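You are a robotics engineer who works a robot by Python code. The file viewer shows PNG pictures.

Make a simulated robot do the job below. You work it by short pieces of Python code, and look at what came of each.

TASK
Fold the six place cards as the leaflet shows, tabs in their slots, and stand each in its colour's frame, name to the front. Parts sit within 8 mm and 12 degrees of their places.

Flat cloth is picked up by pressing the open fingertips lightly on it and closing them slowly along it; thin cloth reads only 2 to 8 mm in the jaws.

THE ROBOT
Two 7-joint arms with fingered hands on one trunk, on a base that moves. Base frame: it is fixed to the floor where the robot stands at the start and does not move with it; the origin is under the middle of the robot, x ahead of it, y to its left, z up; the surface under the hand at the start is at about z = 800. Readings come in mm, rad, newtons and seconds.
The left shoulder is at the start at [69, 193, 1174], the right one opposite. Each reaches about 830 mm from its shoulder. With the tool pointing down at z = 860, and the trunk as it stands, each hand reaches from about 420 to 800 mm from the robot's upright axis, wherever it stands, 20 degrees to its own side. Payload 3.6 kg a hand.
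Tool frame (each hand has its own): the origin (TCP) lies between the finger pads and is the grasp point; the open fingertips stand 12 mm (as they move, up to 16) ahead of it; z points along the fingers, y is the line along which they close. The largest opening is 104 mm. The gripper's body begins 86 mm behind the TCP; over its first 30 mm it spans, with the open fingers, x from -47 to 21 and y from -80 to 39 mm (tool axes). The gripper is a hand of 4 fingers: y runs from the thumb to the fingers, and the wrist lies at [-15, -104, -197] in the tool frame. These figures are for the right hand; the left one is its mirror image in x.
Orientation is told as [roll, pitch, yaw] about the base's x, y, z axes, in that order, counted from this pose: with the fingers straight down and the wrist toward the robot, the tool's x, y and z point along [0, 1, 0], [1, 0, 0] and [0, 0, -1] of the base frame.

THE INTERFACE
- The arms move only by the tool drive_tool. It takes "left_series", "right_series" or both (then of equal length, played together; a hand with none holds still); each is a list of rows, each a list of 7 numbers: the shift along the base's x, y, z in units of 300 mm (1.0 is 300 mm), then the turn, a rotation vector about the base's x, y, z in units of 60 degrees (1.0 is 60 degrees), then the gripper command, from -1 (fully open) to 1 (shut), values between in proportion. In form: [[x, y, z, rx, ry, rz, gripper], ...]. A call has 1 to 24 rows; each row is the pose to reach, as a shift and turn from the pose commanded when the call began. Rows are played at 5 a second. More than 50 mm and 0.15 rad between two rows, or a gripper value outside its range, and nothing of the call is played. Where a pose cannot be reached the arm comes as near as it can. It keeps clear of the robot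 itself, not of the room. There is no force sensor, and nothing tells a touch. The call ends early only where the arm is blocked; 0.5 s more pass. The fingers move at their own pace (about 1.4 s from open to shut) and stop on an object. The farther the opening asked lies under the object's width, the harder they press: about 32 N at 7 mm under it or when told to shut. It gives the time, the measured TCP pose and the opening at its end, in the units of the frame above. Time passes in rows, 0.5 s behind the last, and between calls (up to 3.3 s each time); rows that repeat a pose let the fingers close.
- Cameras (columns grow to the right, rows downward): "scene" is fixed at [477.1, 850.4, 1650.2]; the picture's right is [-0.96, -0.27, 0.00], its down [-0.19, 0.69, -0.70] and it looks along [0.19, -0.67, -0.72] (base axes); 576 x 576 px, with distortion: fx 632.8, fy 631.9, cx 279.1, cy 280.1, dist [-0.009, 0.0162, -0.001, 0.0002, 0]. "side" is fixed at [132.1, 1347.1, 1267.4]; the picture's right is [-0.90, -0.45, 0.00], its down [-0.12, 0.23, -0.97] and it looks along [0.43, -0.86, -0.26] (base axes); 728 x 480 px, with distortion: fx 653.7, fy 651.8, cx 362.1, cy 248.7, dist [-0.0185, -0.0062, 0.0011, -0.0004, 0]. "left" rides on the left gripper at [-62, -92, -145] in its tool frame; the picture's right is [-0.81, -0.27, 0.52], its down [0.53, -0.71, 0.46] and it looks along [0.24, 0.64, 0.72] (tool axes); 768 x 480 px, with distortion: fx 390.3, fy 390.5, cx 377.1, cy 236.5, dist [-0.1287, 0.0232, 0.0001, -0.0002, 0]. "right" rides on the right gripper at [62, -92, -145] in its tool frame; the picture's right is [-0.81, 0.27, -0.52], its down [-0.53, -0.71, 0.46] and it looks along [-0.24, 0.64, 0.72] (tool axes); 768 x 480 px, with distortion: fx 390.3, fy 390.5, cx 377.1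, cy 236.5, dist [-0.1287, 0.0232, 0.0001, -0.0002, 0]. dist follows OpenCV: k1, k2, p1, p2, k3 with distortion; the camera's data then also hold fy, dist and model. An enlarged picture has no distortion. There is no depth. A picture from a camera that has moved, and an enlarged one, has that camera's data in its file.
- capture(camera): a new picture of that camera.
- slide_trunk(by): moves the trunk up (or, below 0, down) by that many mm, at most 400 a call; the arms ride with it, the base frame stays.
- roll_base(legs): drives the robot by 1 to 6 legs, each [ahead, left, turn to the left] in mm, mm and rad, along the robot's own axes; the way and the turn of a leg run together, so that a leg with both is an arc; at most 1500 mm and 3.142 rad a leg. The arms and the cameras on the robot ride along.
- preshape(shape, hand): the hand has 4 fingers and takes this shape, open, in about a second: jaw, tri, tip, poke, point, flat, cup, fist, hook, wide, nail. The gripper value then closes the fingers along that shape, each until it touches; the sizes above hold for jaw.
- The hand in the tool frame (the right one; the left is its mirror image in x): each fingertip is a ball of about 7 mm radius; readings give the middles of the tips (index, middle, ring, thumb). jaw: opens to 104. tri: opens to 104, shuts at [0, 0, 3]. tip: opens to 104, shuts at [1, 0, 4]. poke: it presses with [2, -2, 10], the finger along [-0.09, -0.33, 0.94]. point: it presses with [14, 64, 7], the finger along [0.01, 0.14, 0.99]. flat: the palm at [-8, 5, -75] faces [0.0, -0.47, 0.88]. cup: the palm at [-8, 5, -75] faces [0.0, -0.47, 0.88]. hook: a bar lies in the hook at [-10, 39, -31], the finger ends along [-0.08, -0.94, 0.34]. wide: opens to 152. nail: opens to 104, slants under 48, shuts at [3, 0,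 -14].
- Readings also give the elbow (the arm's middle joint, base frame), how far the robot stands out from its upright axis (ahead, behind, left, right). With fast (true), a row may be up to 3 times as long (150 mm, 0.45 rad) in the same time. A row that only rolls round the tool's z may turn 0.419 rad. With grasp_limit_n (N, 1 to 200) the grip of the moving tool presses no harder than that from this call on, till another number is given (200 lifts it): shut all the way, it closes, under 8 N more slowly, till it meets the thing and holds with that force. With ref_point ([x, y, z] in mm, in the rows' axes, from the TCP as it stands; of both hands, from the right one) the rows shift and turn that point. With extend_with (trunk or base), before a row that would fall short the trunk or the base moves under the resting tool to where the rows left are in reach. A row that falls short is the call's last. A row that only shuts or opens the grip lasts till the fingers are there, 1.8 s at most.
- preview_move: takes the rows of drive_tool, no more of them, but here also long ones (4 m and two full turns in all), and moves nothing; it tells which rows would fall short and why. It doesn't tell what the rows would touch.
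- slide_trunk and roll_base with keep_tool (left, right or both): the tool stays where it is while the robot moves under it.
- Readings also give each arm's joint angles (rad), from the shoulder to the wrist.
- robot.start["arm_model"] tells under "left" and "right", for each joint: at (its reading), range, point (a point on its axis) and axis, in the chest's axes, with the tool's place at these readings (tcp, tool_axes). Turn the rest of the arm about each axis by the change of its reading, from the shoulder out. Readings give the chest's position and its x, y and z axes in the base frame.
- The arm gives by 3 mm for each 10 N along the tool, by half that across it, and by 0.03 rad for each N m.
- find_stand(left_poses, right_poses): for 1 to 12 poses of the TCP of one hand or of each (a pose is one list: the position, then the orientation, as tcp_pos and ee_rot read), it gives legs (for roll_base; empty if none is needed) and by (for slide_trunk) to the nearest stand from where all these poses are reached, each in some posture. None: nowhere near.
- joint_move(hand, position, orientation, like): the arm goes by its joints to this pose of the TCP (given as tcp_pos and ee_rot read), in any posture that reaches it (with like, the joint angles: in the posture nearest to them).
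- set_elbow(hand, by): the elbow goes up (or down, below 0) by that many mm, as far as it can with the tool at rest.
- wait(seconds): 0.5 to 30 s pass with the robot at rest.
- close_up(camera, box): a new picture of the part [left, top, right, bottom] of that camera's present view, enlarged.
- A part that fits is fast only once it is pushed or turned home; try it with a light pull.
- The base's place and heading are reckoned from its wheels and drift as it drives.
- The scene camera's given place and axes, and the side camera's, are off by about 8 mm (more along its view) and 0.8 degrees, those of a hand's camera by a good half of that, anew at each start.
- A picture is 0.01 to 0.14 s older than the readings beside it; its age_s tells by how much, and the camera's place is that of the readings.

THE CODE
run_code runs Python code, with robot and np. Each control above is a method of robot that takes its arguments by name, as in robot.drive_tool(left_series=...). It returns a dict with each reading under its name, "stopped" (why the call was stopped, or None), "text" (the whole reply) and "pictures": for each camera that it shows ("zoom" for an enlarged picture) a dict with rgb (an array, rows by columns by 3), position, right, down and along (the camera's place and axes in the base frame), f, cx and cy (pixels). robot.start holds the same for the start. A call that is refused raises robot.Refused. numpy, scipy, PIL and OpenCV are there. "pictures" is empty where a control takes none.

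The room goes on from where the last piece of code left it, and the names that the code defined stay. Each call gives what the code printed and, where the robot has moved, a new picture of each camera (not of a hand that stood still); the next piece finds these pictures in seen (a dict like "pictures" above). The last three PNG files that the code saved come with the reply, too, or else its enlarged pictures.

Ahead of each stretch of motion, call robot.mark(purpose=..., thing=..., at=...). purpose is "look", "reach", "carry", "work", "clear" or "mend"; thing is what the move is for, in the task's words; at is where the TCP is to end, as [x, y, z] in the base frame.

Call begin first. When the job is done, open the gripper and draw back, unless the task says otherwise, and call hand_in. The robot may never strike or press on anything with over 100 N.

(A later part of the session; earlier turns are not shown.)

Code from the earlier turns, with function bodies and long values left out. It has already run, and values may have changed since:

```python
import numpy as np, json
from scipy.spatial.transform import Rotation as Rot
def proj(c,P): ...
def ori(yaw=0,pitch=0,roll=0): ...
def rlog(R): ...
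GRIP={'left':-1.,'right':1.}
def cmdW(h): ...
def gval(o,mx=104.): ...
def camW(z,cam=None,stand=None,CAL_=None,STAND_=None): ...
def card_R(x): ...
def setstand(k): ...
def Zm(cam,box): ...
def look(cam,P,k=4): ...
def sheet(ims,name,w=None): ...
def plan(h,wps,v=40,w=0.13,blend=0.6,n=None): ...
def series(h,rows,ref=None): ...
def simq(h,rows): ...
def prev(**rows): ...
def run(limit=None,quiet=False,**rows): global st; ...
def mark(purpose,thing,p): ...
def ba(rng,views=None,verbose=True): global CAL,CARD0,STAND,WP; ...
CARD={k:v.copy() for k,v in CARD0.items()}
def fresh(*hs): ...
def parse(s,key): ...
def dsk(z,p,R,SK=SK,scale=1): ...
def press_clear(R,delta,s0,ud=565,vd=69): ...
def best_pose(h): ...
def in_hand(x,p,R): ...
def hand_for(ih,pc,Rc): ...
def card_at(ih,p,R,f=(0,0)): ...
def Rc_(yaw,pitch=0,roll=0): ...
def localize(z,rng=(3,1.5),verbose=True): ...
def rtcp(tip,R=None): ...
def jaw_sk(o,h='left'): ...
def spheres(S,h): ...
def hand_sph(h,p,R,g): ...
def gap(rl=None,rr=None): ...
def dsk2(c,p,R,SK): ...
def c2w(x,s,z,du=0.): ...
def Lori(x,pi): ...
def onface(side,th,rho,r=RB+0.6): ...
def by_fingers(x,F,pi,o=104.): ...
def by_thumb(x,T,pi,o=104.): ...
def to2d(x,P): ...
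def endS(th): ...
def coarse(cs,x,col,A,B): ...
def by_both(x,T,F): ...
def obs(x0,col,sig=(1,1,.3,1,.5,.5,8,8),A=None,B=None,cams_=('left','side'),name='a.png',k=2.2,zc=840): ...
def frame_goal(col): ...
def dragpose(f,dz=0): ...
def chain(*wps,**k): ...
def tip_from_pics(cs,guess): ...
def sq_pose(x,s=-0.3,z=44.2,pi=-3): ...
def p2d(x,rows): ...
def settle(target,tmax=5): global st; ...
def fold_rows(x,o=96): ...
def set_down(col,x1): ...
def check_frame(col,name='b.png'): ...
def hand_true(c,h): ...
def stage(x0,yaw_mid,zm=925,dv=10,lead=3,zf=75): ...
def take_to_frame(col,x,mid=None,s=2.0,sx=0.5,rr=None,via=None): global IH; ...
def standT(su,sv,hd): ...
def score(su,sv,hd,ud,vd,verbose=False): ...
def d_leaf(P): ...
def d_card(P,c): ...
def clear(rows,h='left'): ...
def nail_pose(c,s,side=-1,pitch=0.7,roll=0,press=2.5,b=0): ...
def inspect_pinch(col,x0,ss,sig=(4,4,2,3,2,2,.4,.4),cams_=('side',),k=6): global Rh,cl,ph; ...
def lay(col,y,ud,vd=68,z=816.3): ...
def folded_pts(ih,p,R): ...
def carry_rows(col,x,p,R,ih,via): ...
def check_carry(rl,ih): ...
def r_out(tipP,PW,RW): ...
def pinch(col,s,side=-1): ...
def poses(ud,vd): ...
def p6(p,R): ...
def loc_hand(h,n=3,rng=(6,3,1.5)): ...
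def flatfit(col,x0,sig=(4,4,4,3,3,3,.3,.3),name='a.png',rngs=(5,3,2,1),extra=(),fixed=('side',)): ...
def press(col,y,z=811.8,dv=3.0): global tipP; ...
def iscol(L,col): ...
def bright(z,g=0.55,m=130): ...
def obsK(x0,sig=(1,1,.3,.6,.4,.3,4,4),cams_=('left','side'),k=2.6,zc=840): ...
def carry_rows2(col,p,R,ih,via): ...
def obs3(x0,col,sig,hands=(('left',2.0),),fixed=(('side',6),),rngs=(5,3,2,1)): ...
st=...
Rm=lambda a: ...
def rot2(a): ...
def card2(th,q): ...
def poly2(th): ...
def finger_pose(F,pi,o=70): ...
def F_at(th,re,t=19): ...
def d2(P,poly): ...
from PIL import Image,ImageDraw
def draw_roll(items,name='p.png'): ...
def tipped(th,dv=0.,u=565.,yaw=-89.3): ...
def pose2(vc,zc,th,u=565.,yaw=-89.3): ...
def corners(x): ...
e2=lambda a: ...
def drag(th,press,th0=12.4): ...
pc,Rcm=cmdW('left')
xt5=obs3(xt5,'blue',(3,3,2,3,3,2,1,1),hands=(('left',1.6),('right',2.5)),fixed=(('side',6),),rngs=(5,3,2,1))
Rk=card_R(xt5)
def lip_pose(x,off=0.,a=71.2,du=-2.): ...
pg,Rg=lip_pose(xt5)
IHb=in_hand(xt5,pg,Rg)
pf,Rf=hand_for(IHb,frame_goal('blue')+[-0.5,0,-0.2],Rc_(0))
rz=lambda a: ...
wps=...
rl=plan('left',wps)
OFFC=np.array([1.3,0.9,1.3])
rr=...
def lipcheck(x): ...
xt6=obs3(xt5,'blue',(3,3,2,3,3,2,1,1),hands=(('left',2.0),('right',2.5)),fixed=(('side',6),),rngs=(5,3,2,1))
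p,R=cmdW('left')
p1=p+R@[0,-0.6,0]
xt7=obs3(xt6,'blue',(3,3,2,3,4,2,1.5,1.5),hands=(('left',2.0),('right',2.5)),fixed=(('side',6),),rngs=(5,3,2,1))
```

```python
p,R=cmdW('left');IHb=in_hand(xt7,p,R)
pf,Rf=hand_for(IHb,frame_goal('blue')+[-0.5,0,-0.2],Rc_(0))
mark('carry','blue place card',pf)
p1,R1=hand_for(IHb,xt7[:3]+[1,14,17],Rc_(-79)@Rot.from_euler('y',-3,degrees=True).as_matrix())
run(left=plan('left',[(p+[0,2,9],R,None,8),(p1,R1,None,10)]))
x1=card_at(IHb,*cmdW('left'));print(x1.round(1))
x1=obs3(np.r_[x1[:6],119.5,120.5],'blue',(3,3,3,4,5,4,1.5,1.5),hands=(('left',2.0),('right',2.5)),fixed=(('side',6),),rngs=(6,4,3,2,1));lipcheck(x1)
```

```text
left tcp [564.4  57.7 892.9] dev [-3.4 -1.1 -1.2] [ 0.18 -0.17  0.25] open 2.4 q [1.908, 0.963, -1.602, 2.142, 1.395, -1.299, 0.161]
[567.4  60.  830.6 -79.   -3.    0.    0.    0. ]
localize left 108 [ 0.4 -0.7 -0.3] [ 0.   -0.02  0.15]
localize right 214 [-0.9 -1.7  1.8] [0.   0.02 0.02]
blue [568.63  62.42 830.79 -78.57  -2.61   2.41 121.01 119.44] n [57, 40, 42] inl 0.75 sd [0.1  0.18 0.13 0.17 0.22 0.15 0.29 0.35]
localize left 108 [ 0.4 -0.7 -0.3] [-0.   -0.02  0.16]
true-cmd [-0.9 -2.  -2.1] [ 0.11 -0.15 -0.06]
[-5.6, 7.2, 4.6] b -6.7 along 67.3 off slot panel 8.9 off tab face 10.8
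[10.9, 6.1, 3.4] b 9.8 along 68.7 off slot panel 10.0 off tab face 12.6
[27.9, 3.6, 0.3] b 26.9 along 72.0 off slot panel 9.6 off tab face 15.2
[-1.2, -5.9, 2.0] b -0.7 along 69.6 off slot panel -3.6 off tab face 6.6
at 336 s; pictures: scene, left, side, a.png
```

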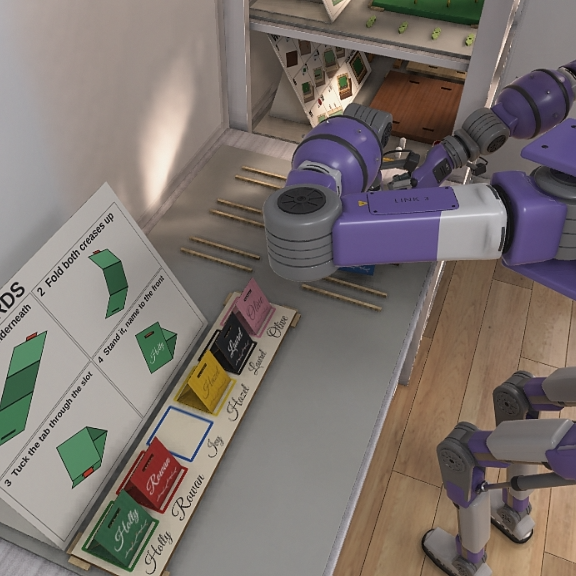

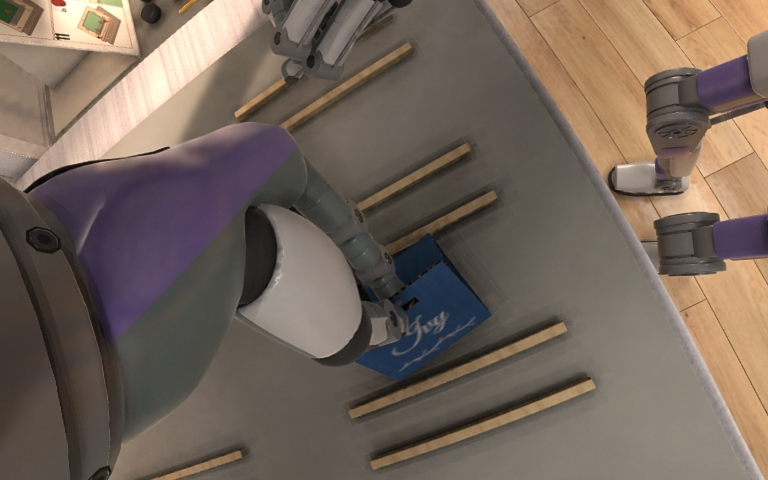

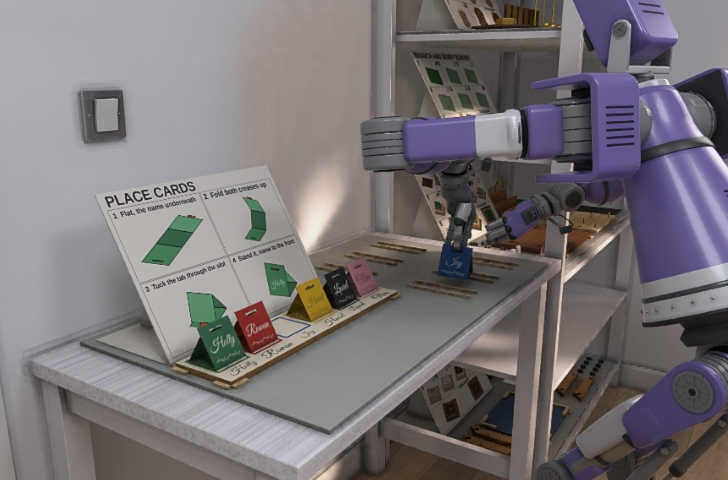

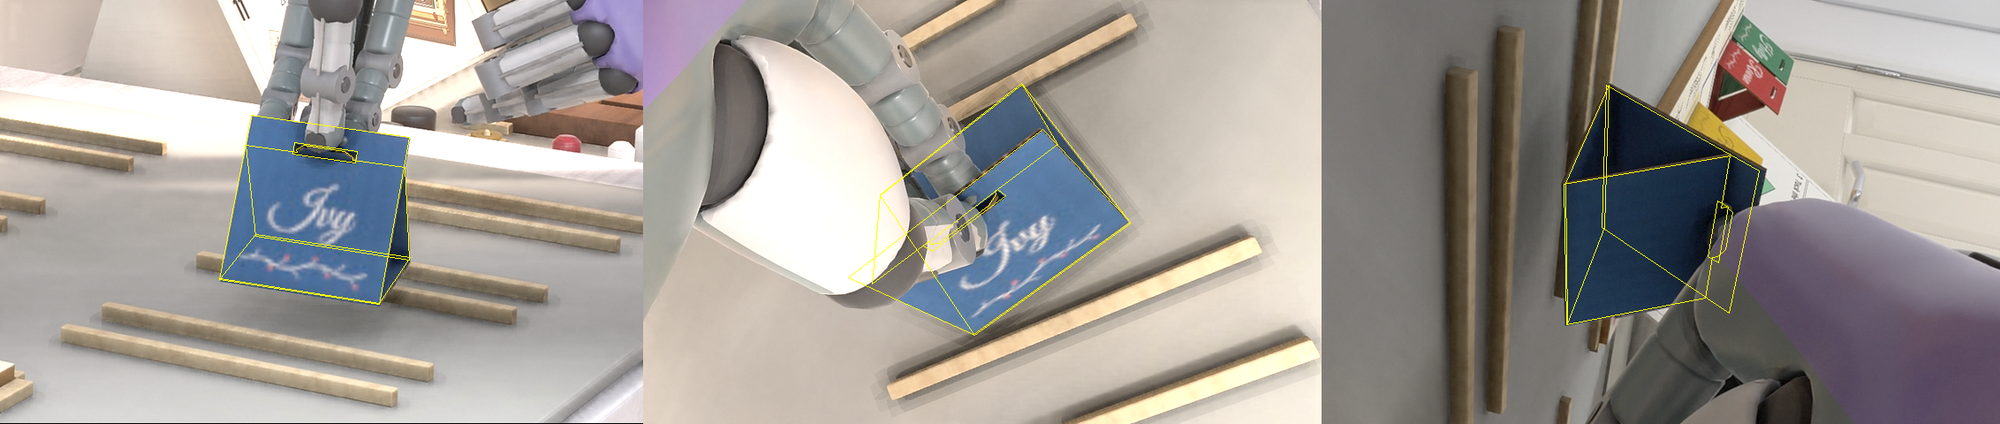

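```python
IHb=in_hand(x1,*cmdW('left'));g=frame_goal('blue')
cw=[((577,150,830),-70),((590,290,828),-48),((600,420,829),-24),((618,492,831),-7),((645,g[1],831),0)]
rl=plan('left',[(*hand_for(IHb,c,Rc_(y)),None) for c,y in cw],v=36)
check_carry(rl,IHb);print(min(folded_pts(IHb,*r[:2])[:,2].min() for r in rl))
print(robot.preview_move(left_series=series('left',rl))['text'][:60])
run(left=rl)
x1=card_at(IHb,*cmdW('left'));print(x1.round(1))
x1=obs3(np.r_[x1[:6],120,120],'blue',(4,4,4,5,6,5,1.5,1.5),hands=(('left',2.0),),fixed=(('side',6),('scene',6)),rngs=(8,5,3,2,1));lipcheck(x1)
```

```text
16 hand [87 27] card [('green', 95), ('red', 14), ('pink', 39), ('yellow', 13), ('black', 33)] sim left: err 0.0 margin (np.float64(0.33), 4) q [ 1.8   1.85 -1.59  1.5   1.72 -1.16 -0.04] elbow [ 375.  529. 1188.]
828.1281046046512
every row is in reach
left fingertips at the last pose, as n
left tcp [648.4 503.8 894.7] dev [-2.9  0.3  0.6] [-0.1  -0.07  0.38] open 3.6 q [1.855, 1.864, -1.621, 1.517, 1.707, -1.176, -0.028]
[645.  502.4 831.    0.    0.    0.    0.    0. ]
localize left 121 [ 1.4  0.5 -1.5] [ 0.49 -0.11  0.12]
blue [643.51 500.9  832.35  -0.71   1.39  -3.21 119.15 120.61] n [59, 50, 43] inl 0.86 sd [0.14 0.08 0.12 0.1  0.25 0.11 0.31 0.23]
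localize left 120 [ 2.2 -1.1 -0.4] [ 0.1  -0.29  0.18]
true-cmd [-0.5 -0.8 -0.2] [ 0.11 -0.44  0.24]
[-5.4, 4.9, 2.8] b -7.1 along 68.5 off slot panel 4.7 off tab face 9.8
[11.3, 5.3, 1.7] b 9.4 along 70.6 off slot panel 6.5 off tab face 12.4
[28.2, 2.4, 1.1] b 26.4 along 72.0 off slot panel 5.1 off tab face 12.9
[0.1, -7.0, 2.5] b -0.6 along 68.5 off slot panel -6.7 off tab face 4.0
at 340 s; pictures: scene, left, side, a.png
```

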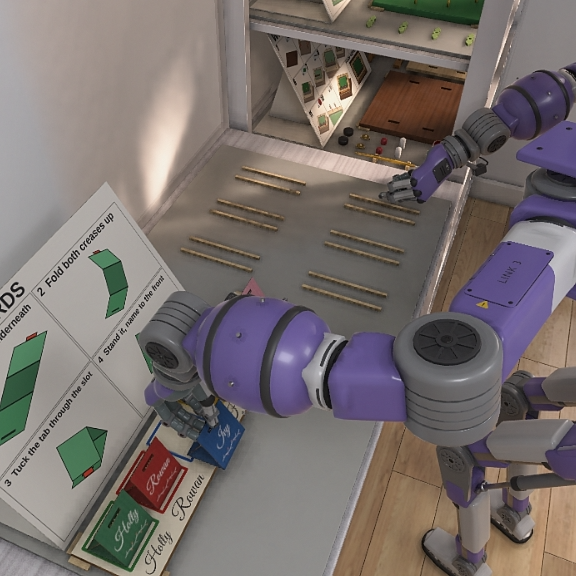

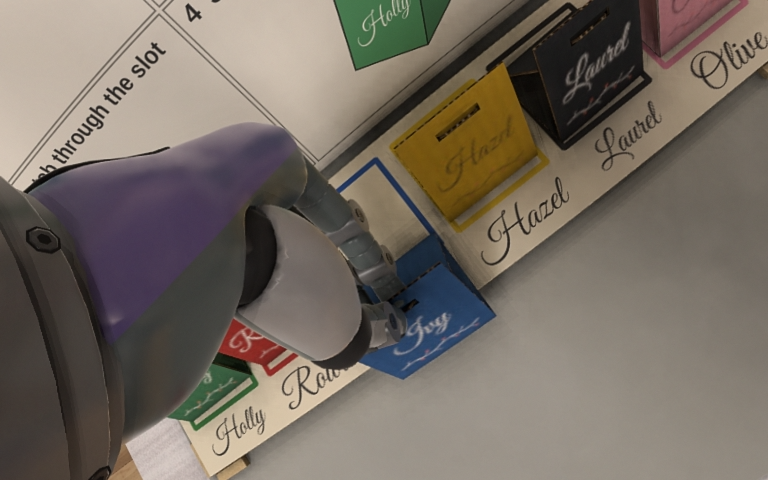

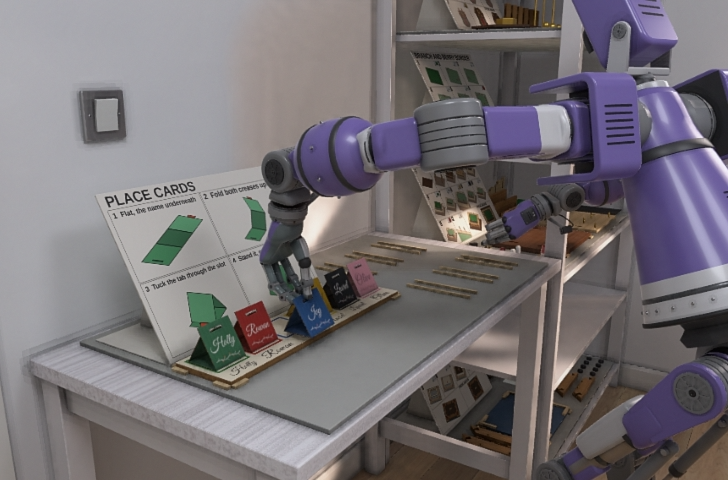

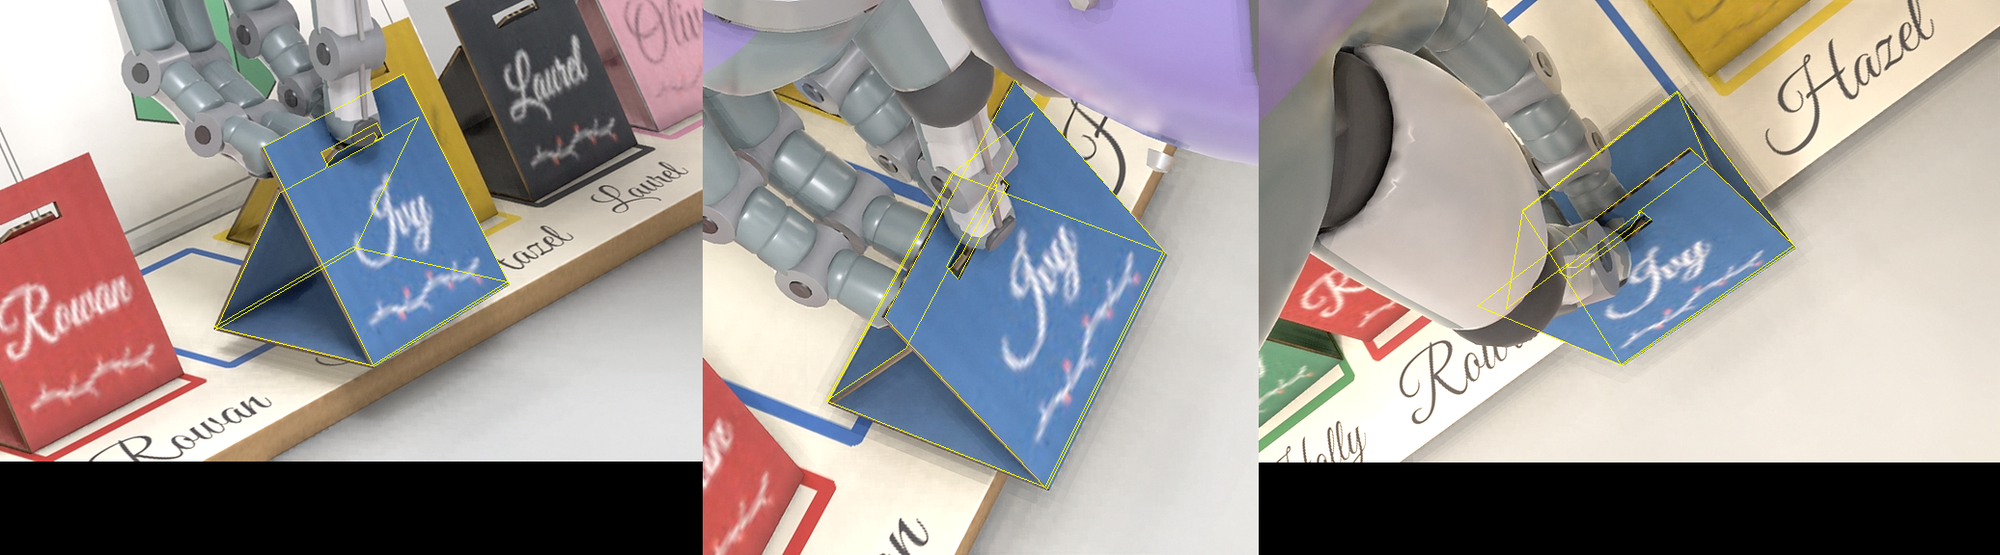

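```python
IHb=in_hand(x1,*cmdW('left'));pf,Rf=hand_for(IHb,g+[0,0,-0.3],Rc_(0))
mark('carry','blue place card',pf)
rl=plan('left',[(pf+[-8,0,8],Rf,None,20),(pf+[0,0,4],Rf,None,8),(pf,Rf,None,4)])
check_carry(rl,IHb);print([round(folded_pts(IHb,*r[:2])[:,2].min(),1) for r in rl])
run(left=rl)
x1=card_at(IHb,*cmdW('left'));print(x1.round(1))
x1=obs3(np.r_[x1[:6],120,120],'blue',(4,4,2,5,4,4,1.5,1.5),hands=(('left',2.0),),fixed=(('side',6),('scene',6)),rngs=(6,4,3,2,1));print((x1[:3]-g).round(1))
```

```text
7 hand [34 14] card [('green', 95), ('red', 13), ('pink', 177), ('yellow', 12), ('black', 93)] sim left: err 0.0 margin (np.float64(0.72), 2) q [ 1.81  1.67 -1.58  1.31  1.66 -1.16 -0.03] elbow [ 425.  511. 1171.]
[np.float64(829.6), np.float64(829.2), np.float64(828.8), np.float64(827.3), np.float64(824.2), np.float64(821.2), np.float64(820.5)]
left tcp [705.  502.3 882.1] dev [-3.9  0.5 -0.4] [ 0.12  0.03 -0.02] open 2.9 q [1.824, 1.679, -1.597, 1.318, 1.663, -1.157, -0.023]
[702.6 502.4 820.5   0.    0.    0.    0.    0. ]
localize left 140 [ 3.  -1.4  0.4] [ 0.04 -0.07  0.07]
blue [703.16 501.71 819.65  -0.63   1.67  -0.1  117.57 121.25] n [45, 43, 43] inl 0.88 sd [0.14 0.08 0.33 0.1  0.64 0.12 0.66 0.31]
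[ 0.6 -0.7 -1.1]
at 341 s; pictures: scene, left, side, a.png
```

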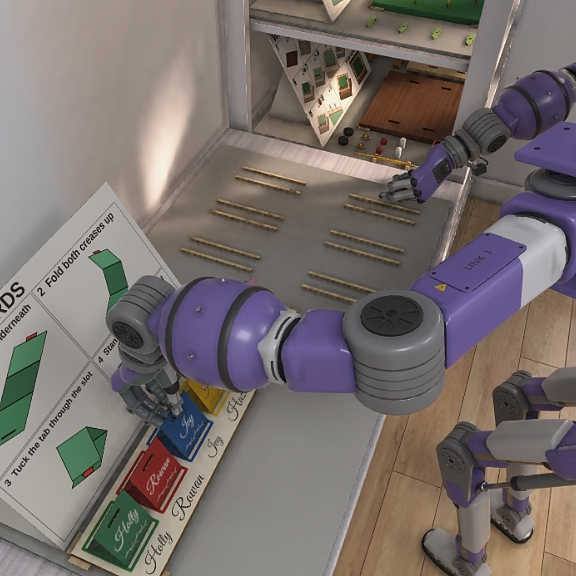

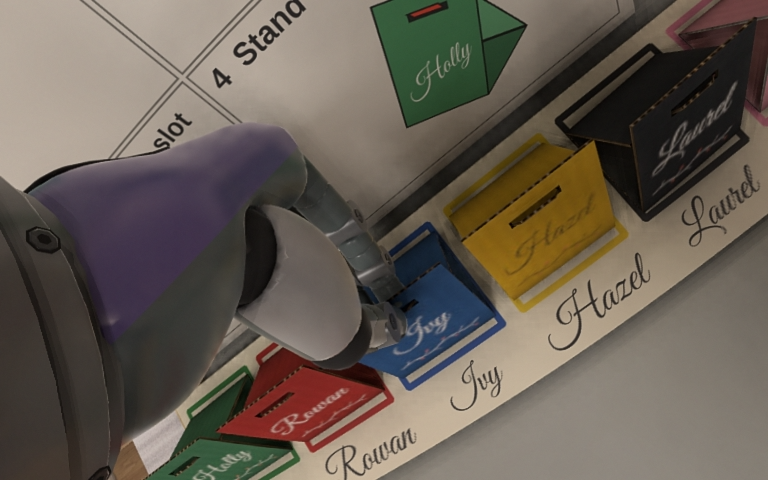

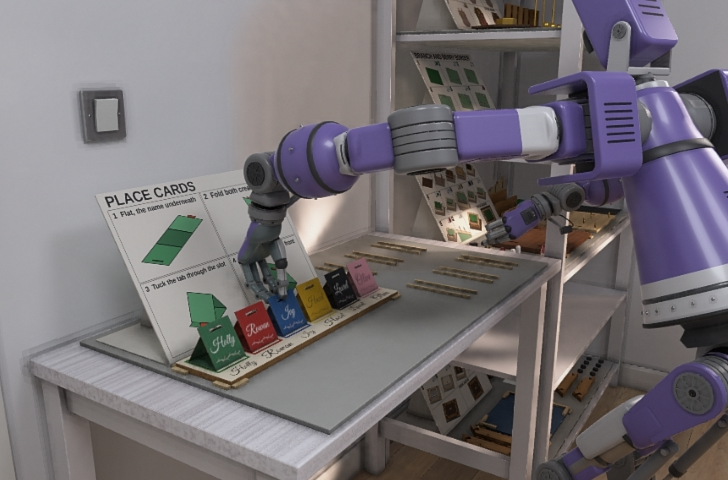

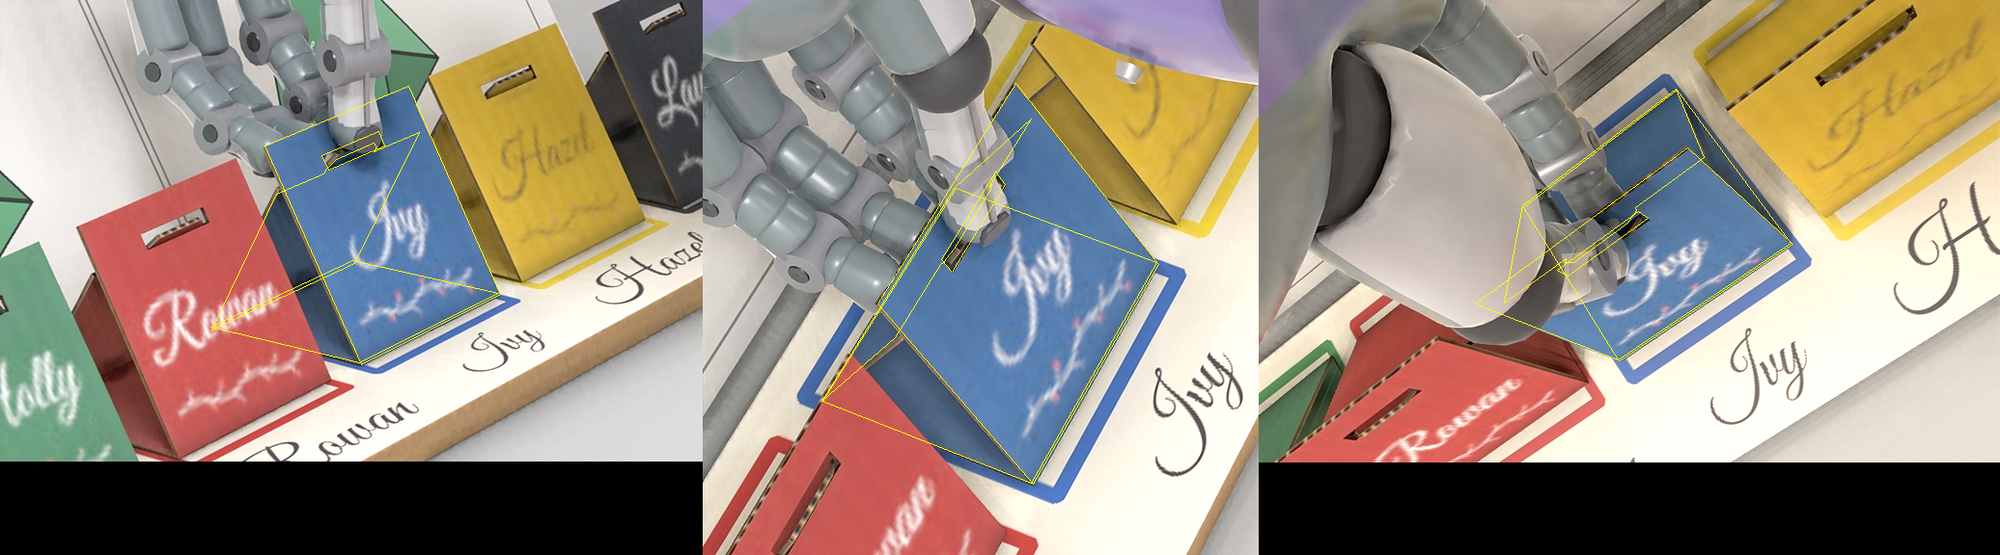

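```python
print(GRIP)
p,R=cmdW('left');up=-R[:,2]
pend=np.array([610,470,985.])
back=plan('left',[(p+up*16,R,gval(36),14),(p+up*18+[-4,0,40],R,gval(44),30),(pend,rz(-12)@ori(-6,-15),-1,40)])
CARD['blue']=np.r_[x1[:2],g[2],x1[3],0,0,119.3,120.7];PLACED=['green','red','pink','yellow','black']
print(clear([(p,R,gval(36))]))
mark('clear','blue place card',pend)
run(left=[(p,R,gval(36))],quiet=True);print(st['left_opening'])
if st['left_opening']<30: st=robot.wait(seconds=0.5);print(st['left_opening'])
back=plan('left',[(p+up*16,R,gval(36),14),(p+up*18+[-4,0,40],R,gval(44),30),(pend,rz(-12)@ori(-6,-15),-1,40)])
PLACED.append('blue');print(clear(back),simq('left',back))
check_frame('blue')
```

```text
{'left': 0.9999999999999999, 'right': 0.9999999999999999}
[(29, 27)]
34.4
[(29, 15), (32, 18), (45, 29), (64, 39), (86, 44), (107, 54), (126, 68), (142, 81), (146, 85)] sim left: err 0.0 margin (np.float64(0.42), 2) q [ 1.95  2.15 -1.42  1.93  1.67 -1.22 -0.07] elbow [ 281.  541. 1191.]
blue [703.59 501.92 820.61  -0.47   0.2   -0.01 118.93 120.7 ] n [46, 47] inl 0.88 sd [0.26 0.16 0.27 0.16 0.45 0.17 0.51 0.29]
blue off by [ 1.  -0.5 -0.2]
at 343 s; pictures: scene, left, side, b.png
```

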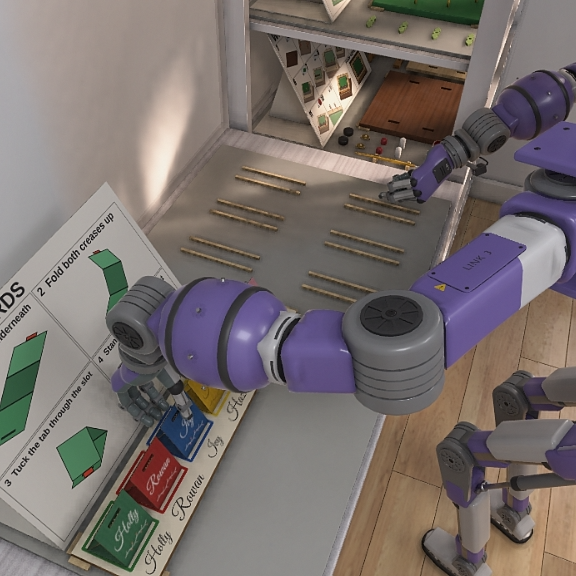

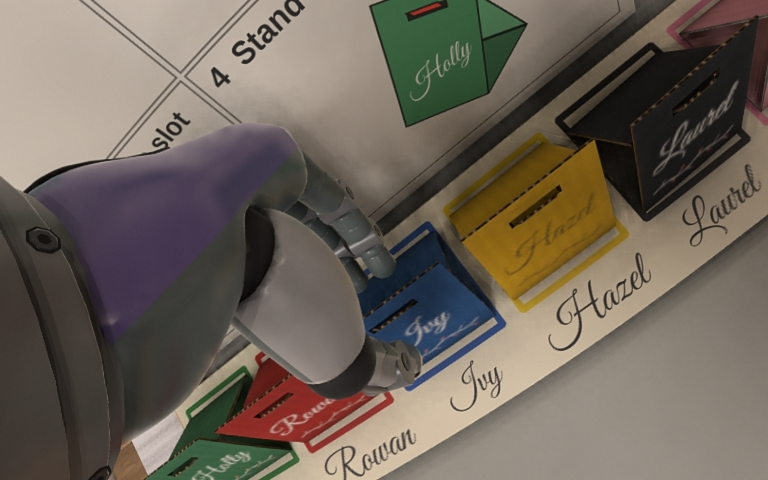

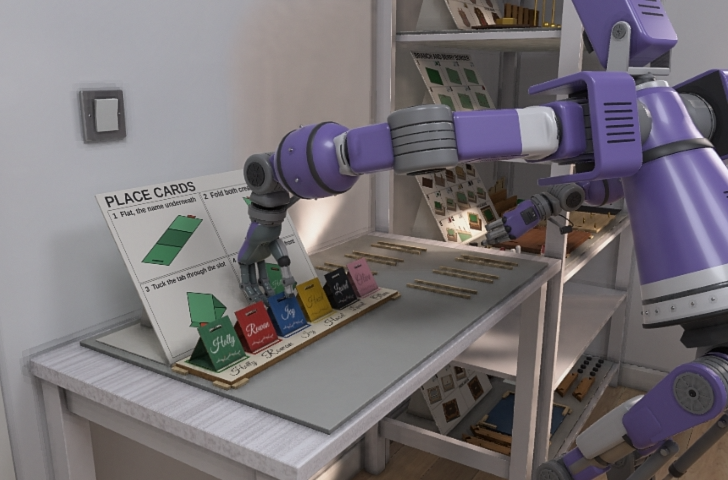

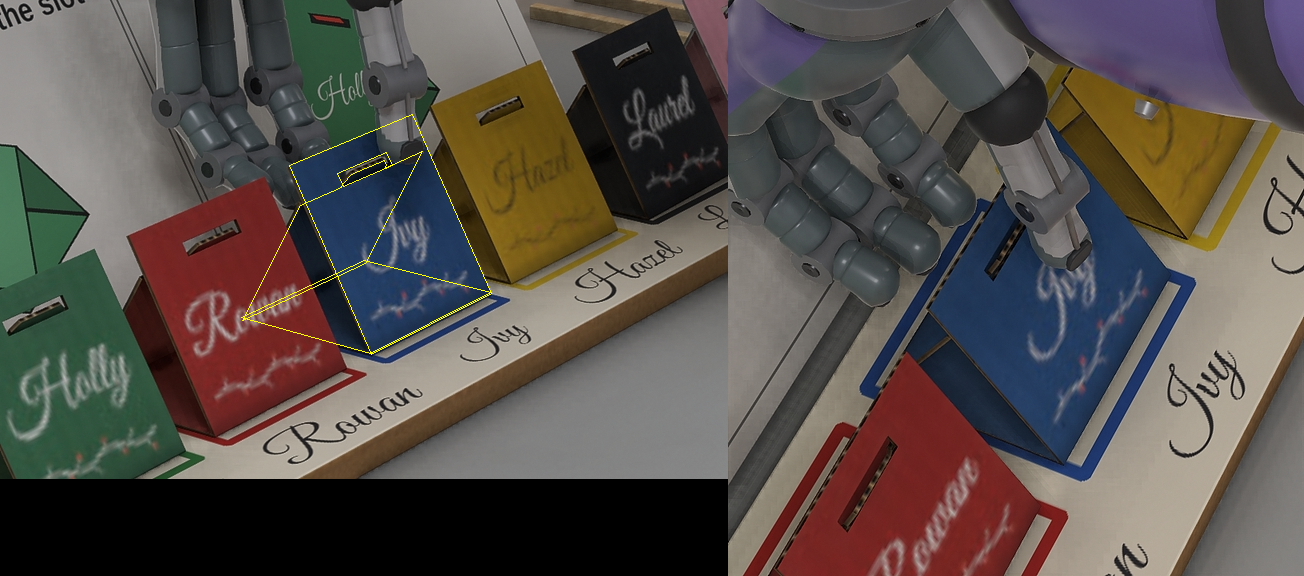

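```python
pr,Rr=cmdW('right');rr=plan('right',[(pr+[0,0,30],Rr,-1)],n=len(back));print(simq('right',rr))
run(left=back,right=rr)
for col in ['green','red','blue','yellow','black','pink']: check_frame(col,'tmp.png')
zs=[look('side',frame_goal(c)+[0,0,30],6) for c in('red','black')]+[look('scene',frame_goal(c)+[0,0,30],5) for c in('red','black')]
A=[bright(camW(z),0.8,170) for z in zs]
sheet(A[:2],'a.png',2000);sheet(A[2:],'b.png',1600)
import os;os.remove('tmp.png')
```

```text
sim right: err 0.0 margin (np.float64(0.4), 4) q [ 1.71  0.88 -1.71  2.12  0.95 -0.22 -1.05] elbow [ 207. -407. 1090.]
left tcp [606.4 469.1 983.6] dev [-3.6 -0.9 -1.4] [-0.03 -0.1   0.31] open 93.6 q [2.021, 2.154, -1.457, 1.936, 1.648, -1.257, -0.068]
right tcp [ 564.9 -100.4  900.9] dev [1.2 0.3 2.1] [-0.14 -0.02 -0.31] open 0.1 q [1.717, 0.873, -1.721, 2.119, 0.908, -0.22, -1.004]
green [703.18 665.65 820.58   1.2    0.05  -0.06 119.24 121.41] n [66, 63] inl 0.93 sd [0.15 0.07 0.1  0.1  0.17 0.1  0.22 0.15]
green off by [ 0.6 -0.7 -0.2]
red [703.49 584.01 820.51   0.53   0.18  -0.09 117.74 122.1 ] n [52, 59] inl 0.93 sd [0.2  0.11 0.21 0.11 0.34 0.12 0.4  0.25]
red off by [ 0.9 -0.4 -0.3]
blue [703.67 501.85 820.65  -0.4    0.07  -0.11 118.99 120.77] n [52, 51] inl 0.93 sd [0.24 0.15 0.22 0.13 0.38 0.15 0.43 0.21]
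blue off by [ 1.1 -0.6 -0.1]
yellow [703.96 421.14 820.66  -0.3   -0.08  -0.1  119.96 120.84] n [51, 35] inl 0.93 sd [0.23 0.18 0.24 0.13 0.4  0.16 0.45 0.27]
yellow off by [ 1.4  0.6 -0.1]
black [701.88 338.81 820.46   1.47  -0.03  -0.35 118.4  123.27] n [51, 18] inl 0.8 sd [0.36 0.34 0.32 0.21 0.46 0.25 0.55 0.28]
black off by [-0.7  0.3 -0.3]
pink [703.18 255.16 820.85  -0.13  -0.01  -0.07 120.17 123.47] n [45, 0] inl 0.91 sd [0.95 1.44 0.47 0.21 0.47 0.26 0.51 0.24]
pink off by [ 0.6 -1.4  0.1]
at 357 s; pictures: scene, right, left, side, a.png, b.png
```

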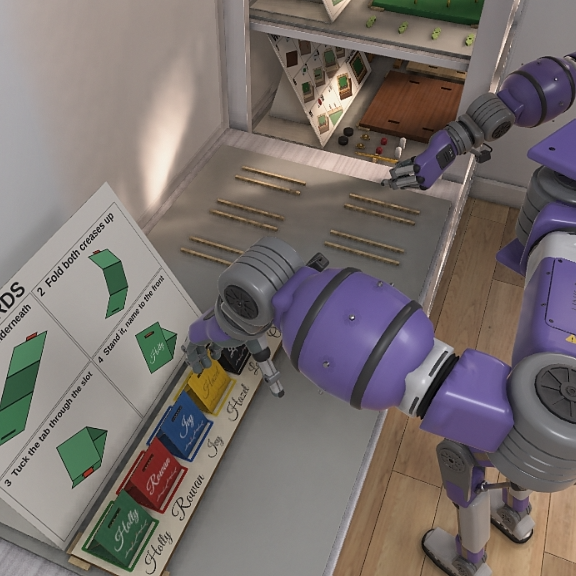

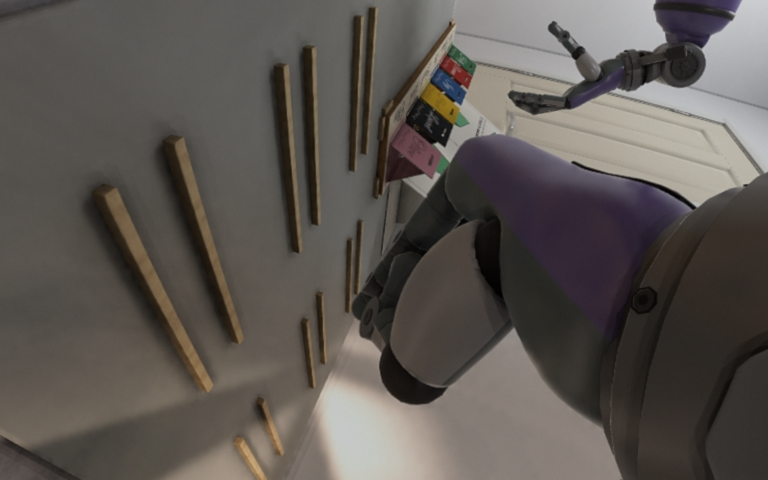

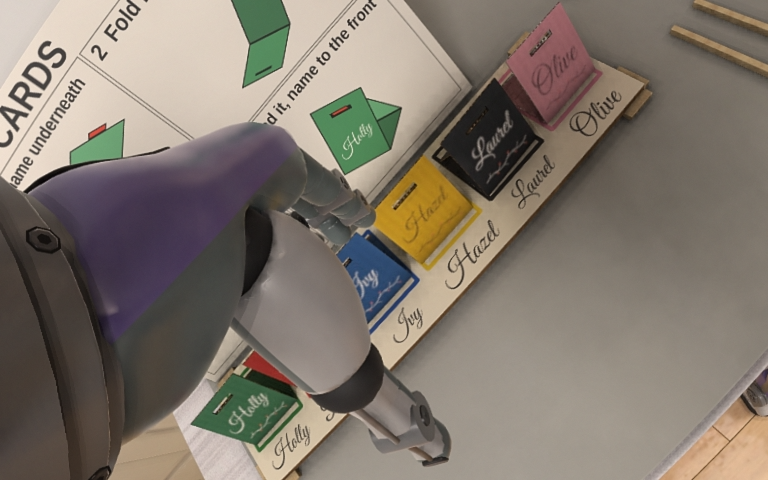

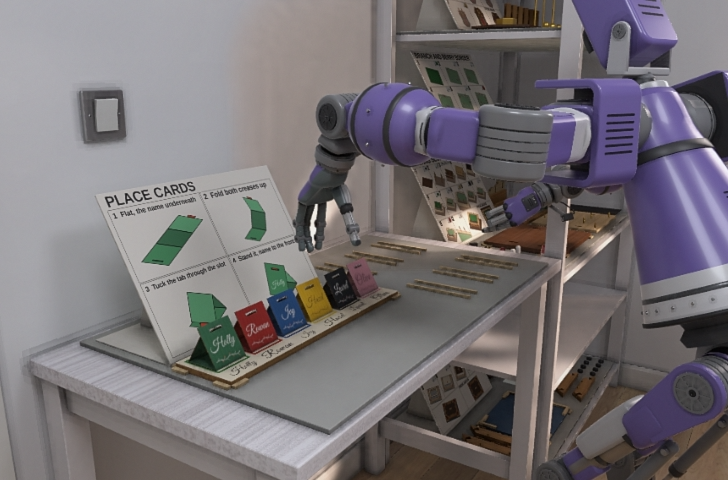

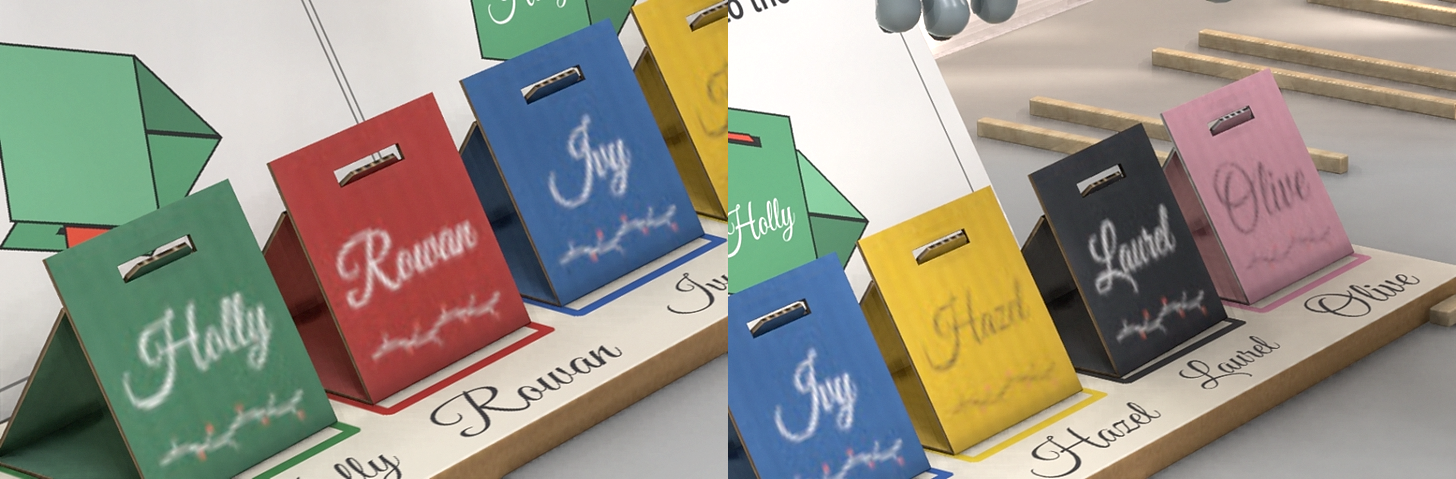

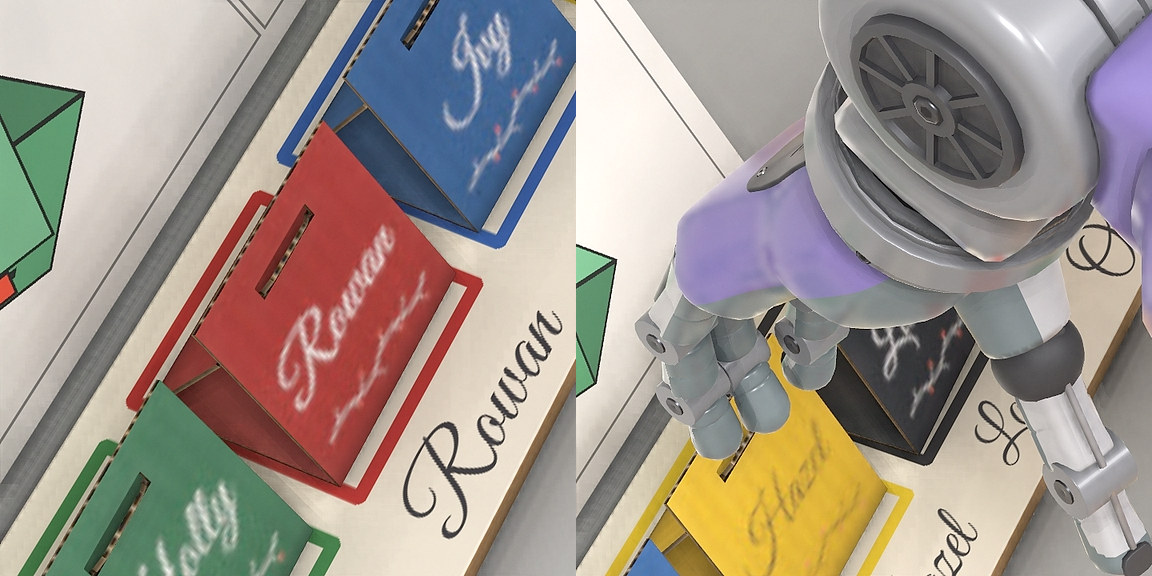

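```python
def crop(cam,col,k=6,w=26):
    P=CARD[col][:3]+[0,0,52];c=camW(look(cam,P,k));u,v=proj(c,P)[0];s=np.linalg.norm(proj(c,P+[0,w,0])[0]-[u,v]);s=max(s,np.linalg.norm(proj(c,P+[0,0,w])[0]-[u,v]))
    im=Image.fromarray(np.asarray(bright(c,0.6,170)['rgb']).astype('uint8')).crop((int(u-1.5*s),int(v-1.5*s),int(u+1.5*s),int(v+1.5*s))).resize((330,330),Image.LANCZOS);return np.array(im)
cols=['green','red','blue','yellow','black','pink']
Image.fromarray(np.vstack([np.hstack([crop(cam,c) for c in cols]) for cam in('side','scene','left','right')])).save('a.png')
```

```text
at 365 s; pictures: a.png
```

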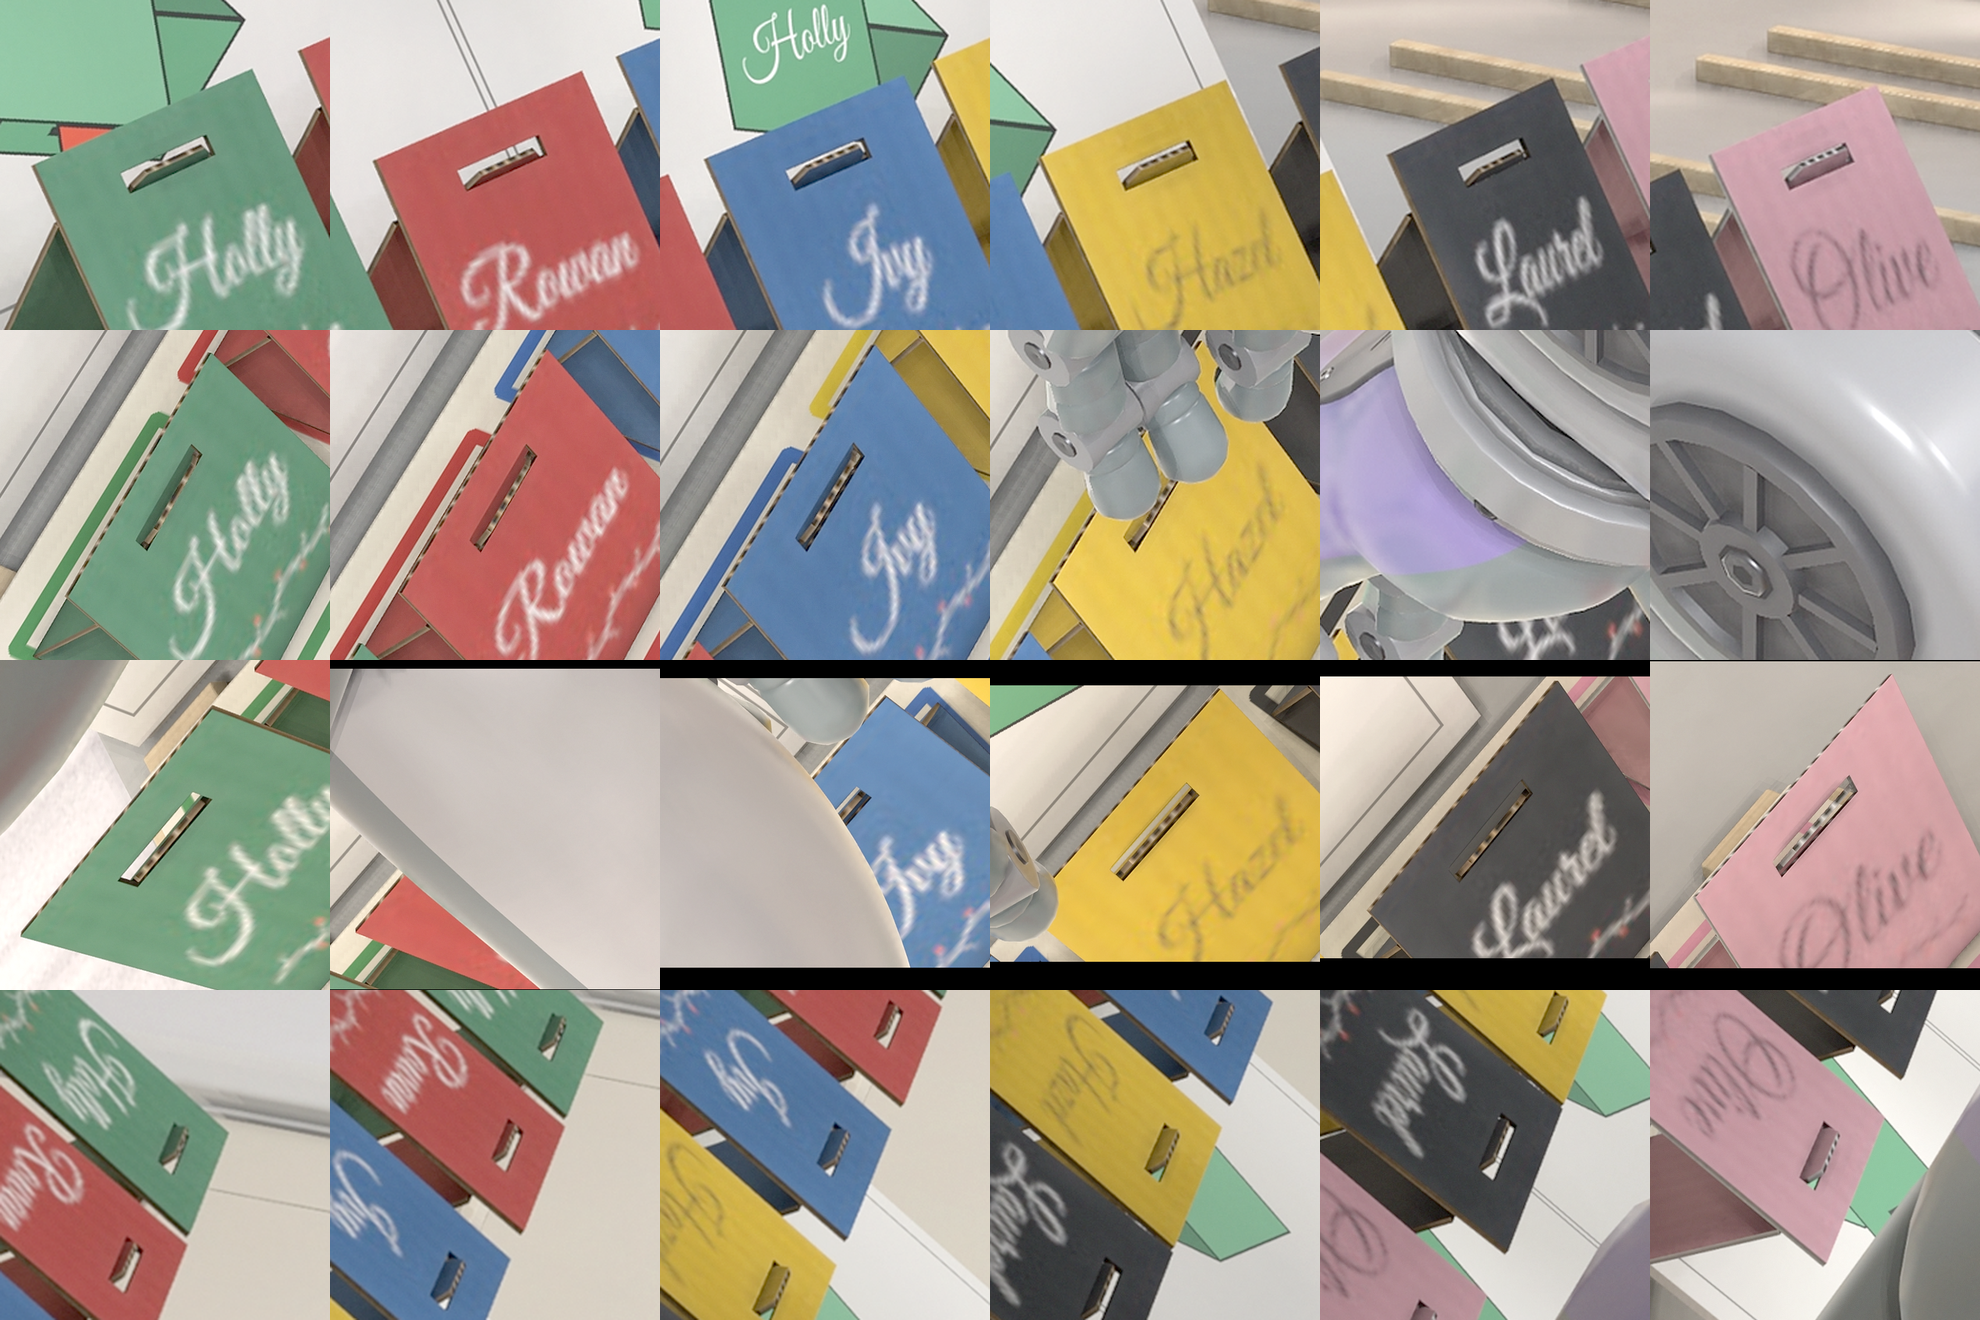

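```python
print(st['left_fingertips'])
Rp=ori(0,-15);TM=np.array([11,59,4.])
def liptop(x): 
    a=np.radians(180-x[6]);return x[:3]*[1,1,0]+[0,0,820.8]+Rc_(x[3])@np.array([-30+72*np.cos(a),3,72*np.sin(a)])
CARD['black']=np.r_[701.6,339,820.8,1.8,0,0,118,122.2];CARD['pink'][6:]=[120.1,120.7]
OF=np.array([0.6,0.9,0.6])
def over(col,du,dz): return liptop(CARD[col])+[du,0,dz]+OF-Rp@TM,Rp,-1
rl=plan('left',[(*over('red',-8,30)[:2],None),(*over('red',-2,16)[:2],None,14),(*over('red',-1.2,11.5)[:2],None,6)])
print(len(rl),clear(rl),simq('left',rl));print(robot.preview_move(left_series=series('left',rl))['text'][:40])
mark('work','red place card (press the tuck home)',rl[-1][0])
run(left=rl)
l=localize(Zm('left',[0,0,768,480]));pt,Rt=hand_true(l,'left');print('true-cmd',(pt-cmdW('left')[0]).round(1))
for t in st['left_fingertips']: print(t,(pt+Rt@np.array(t)-liptop(CARD['red'])).round(1))
P=liptop(CARD['red']);sheet([bright(camW(look(c,P,k)),0.7,170) for c,k in(('side',6),('scene',6),('left',4))],'a.png',2000)
```

```text
[[-6.1, 54.9, 4.3], [10.6, 57.7, 4.1], [27.3, 57.2, 0.7], [-0.2, -57.1, 1.6]]
7 [(142, 81), (129, 65), (113, 47), (98, 29), (87, 15), (81, 8), (80, 6)] sim left: err 0.0 margin (np.float64(0.42), 2) q [ 2.    2.03 -1.67  1.5   1.64 -1.04 -0.09] elbow [ 319.  541. 1174.]
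every row is in reach
left fingertips at
left tcp [646.9 578.2 913.7] dev [-3.5  1.2 -2.1] [-0.    0.24  0.36] open 97.2 q [2.066, 2.03, -1.716, 1.489, 1.607, -1.061, -0.089]
localize left 86 [ 2.4 -1.   0.2] [ 0.04  0.08 -0.  ]
true-cmd [ 0.5  0.3 -1. ]
[-6.0, 58.9, 2.4] [  0.3 -15.7  12.6]
[11.0, 59.1, 4.1] [-0.   1.3 10.8]
[27.9, 58.5, 0.2] [ 0.4 18.2 14.8]
[0.0, -60.0, 1.0] [-114.2   -9.9   44.8]
at 370 s; pictures: scene, left, side, a.png
```

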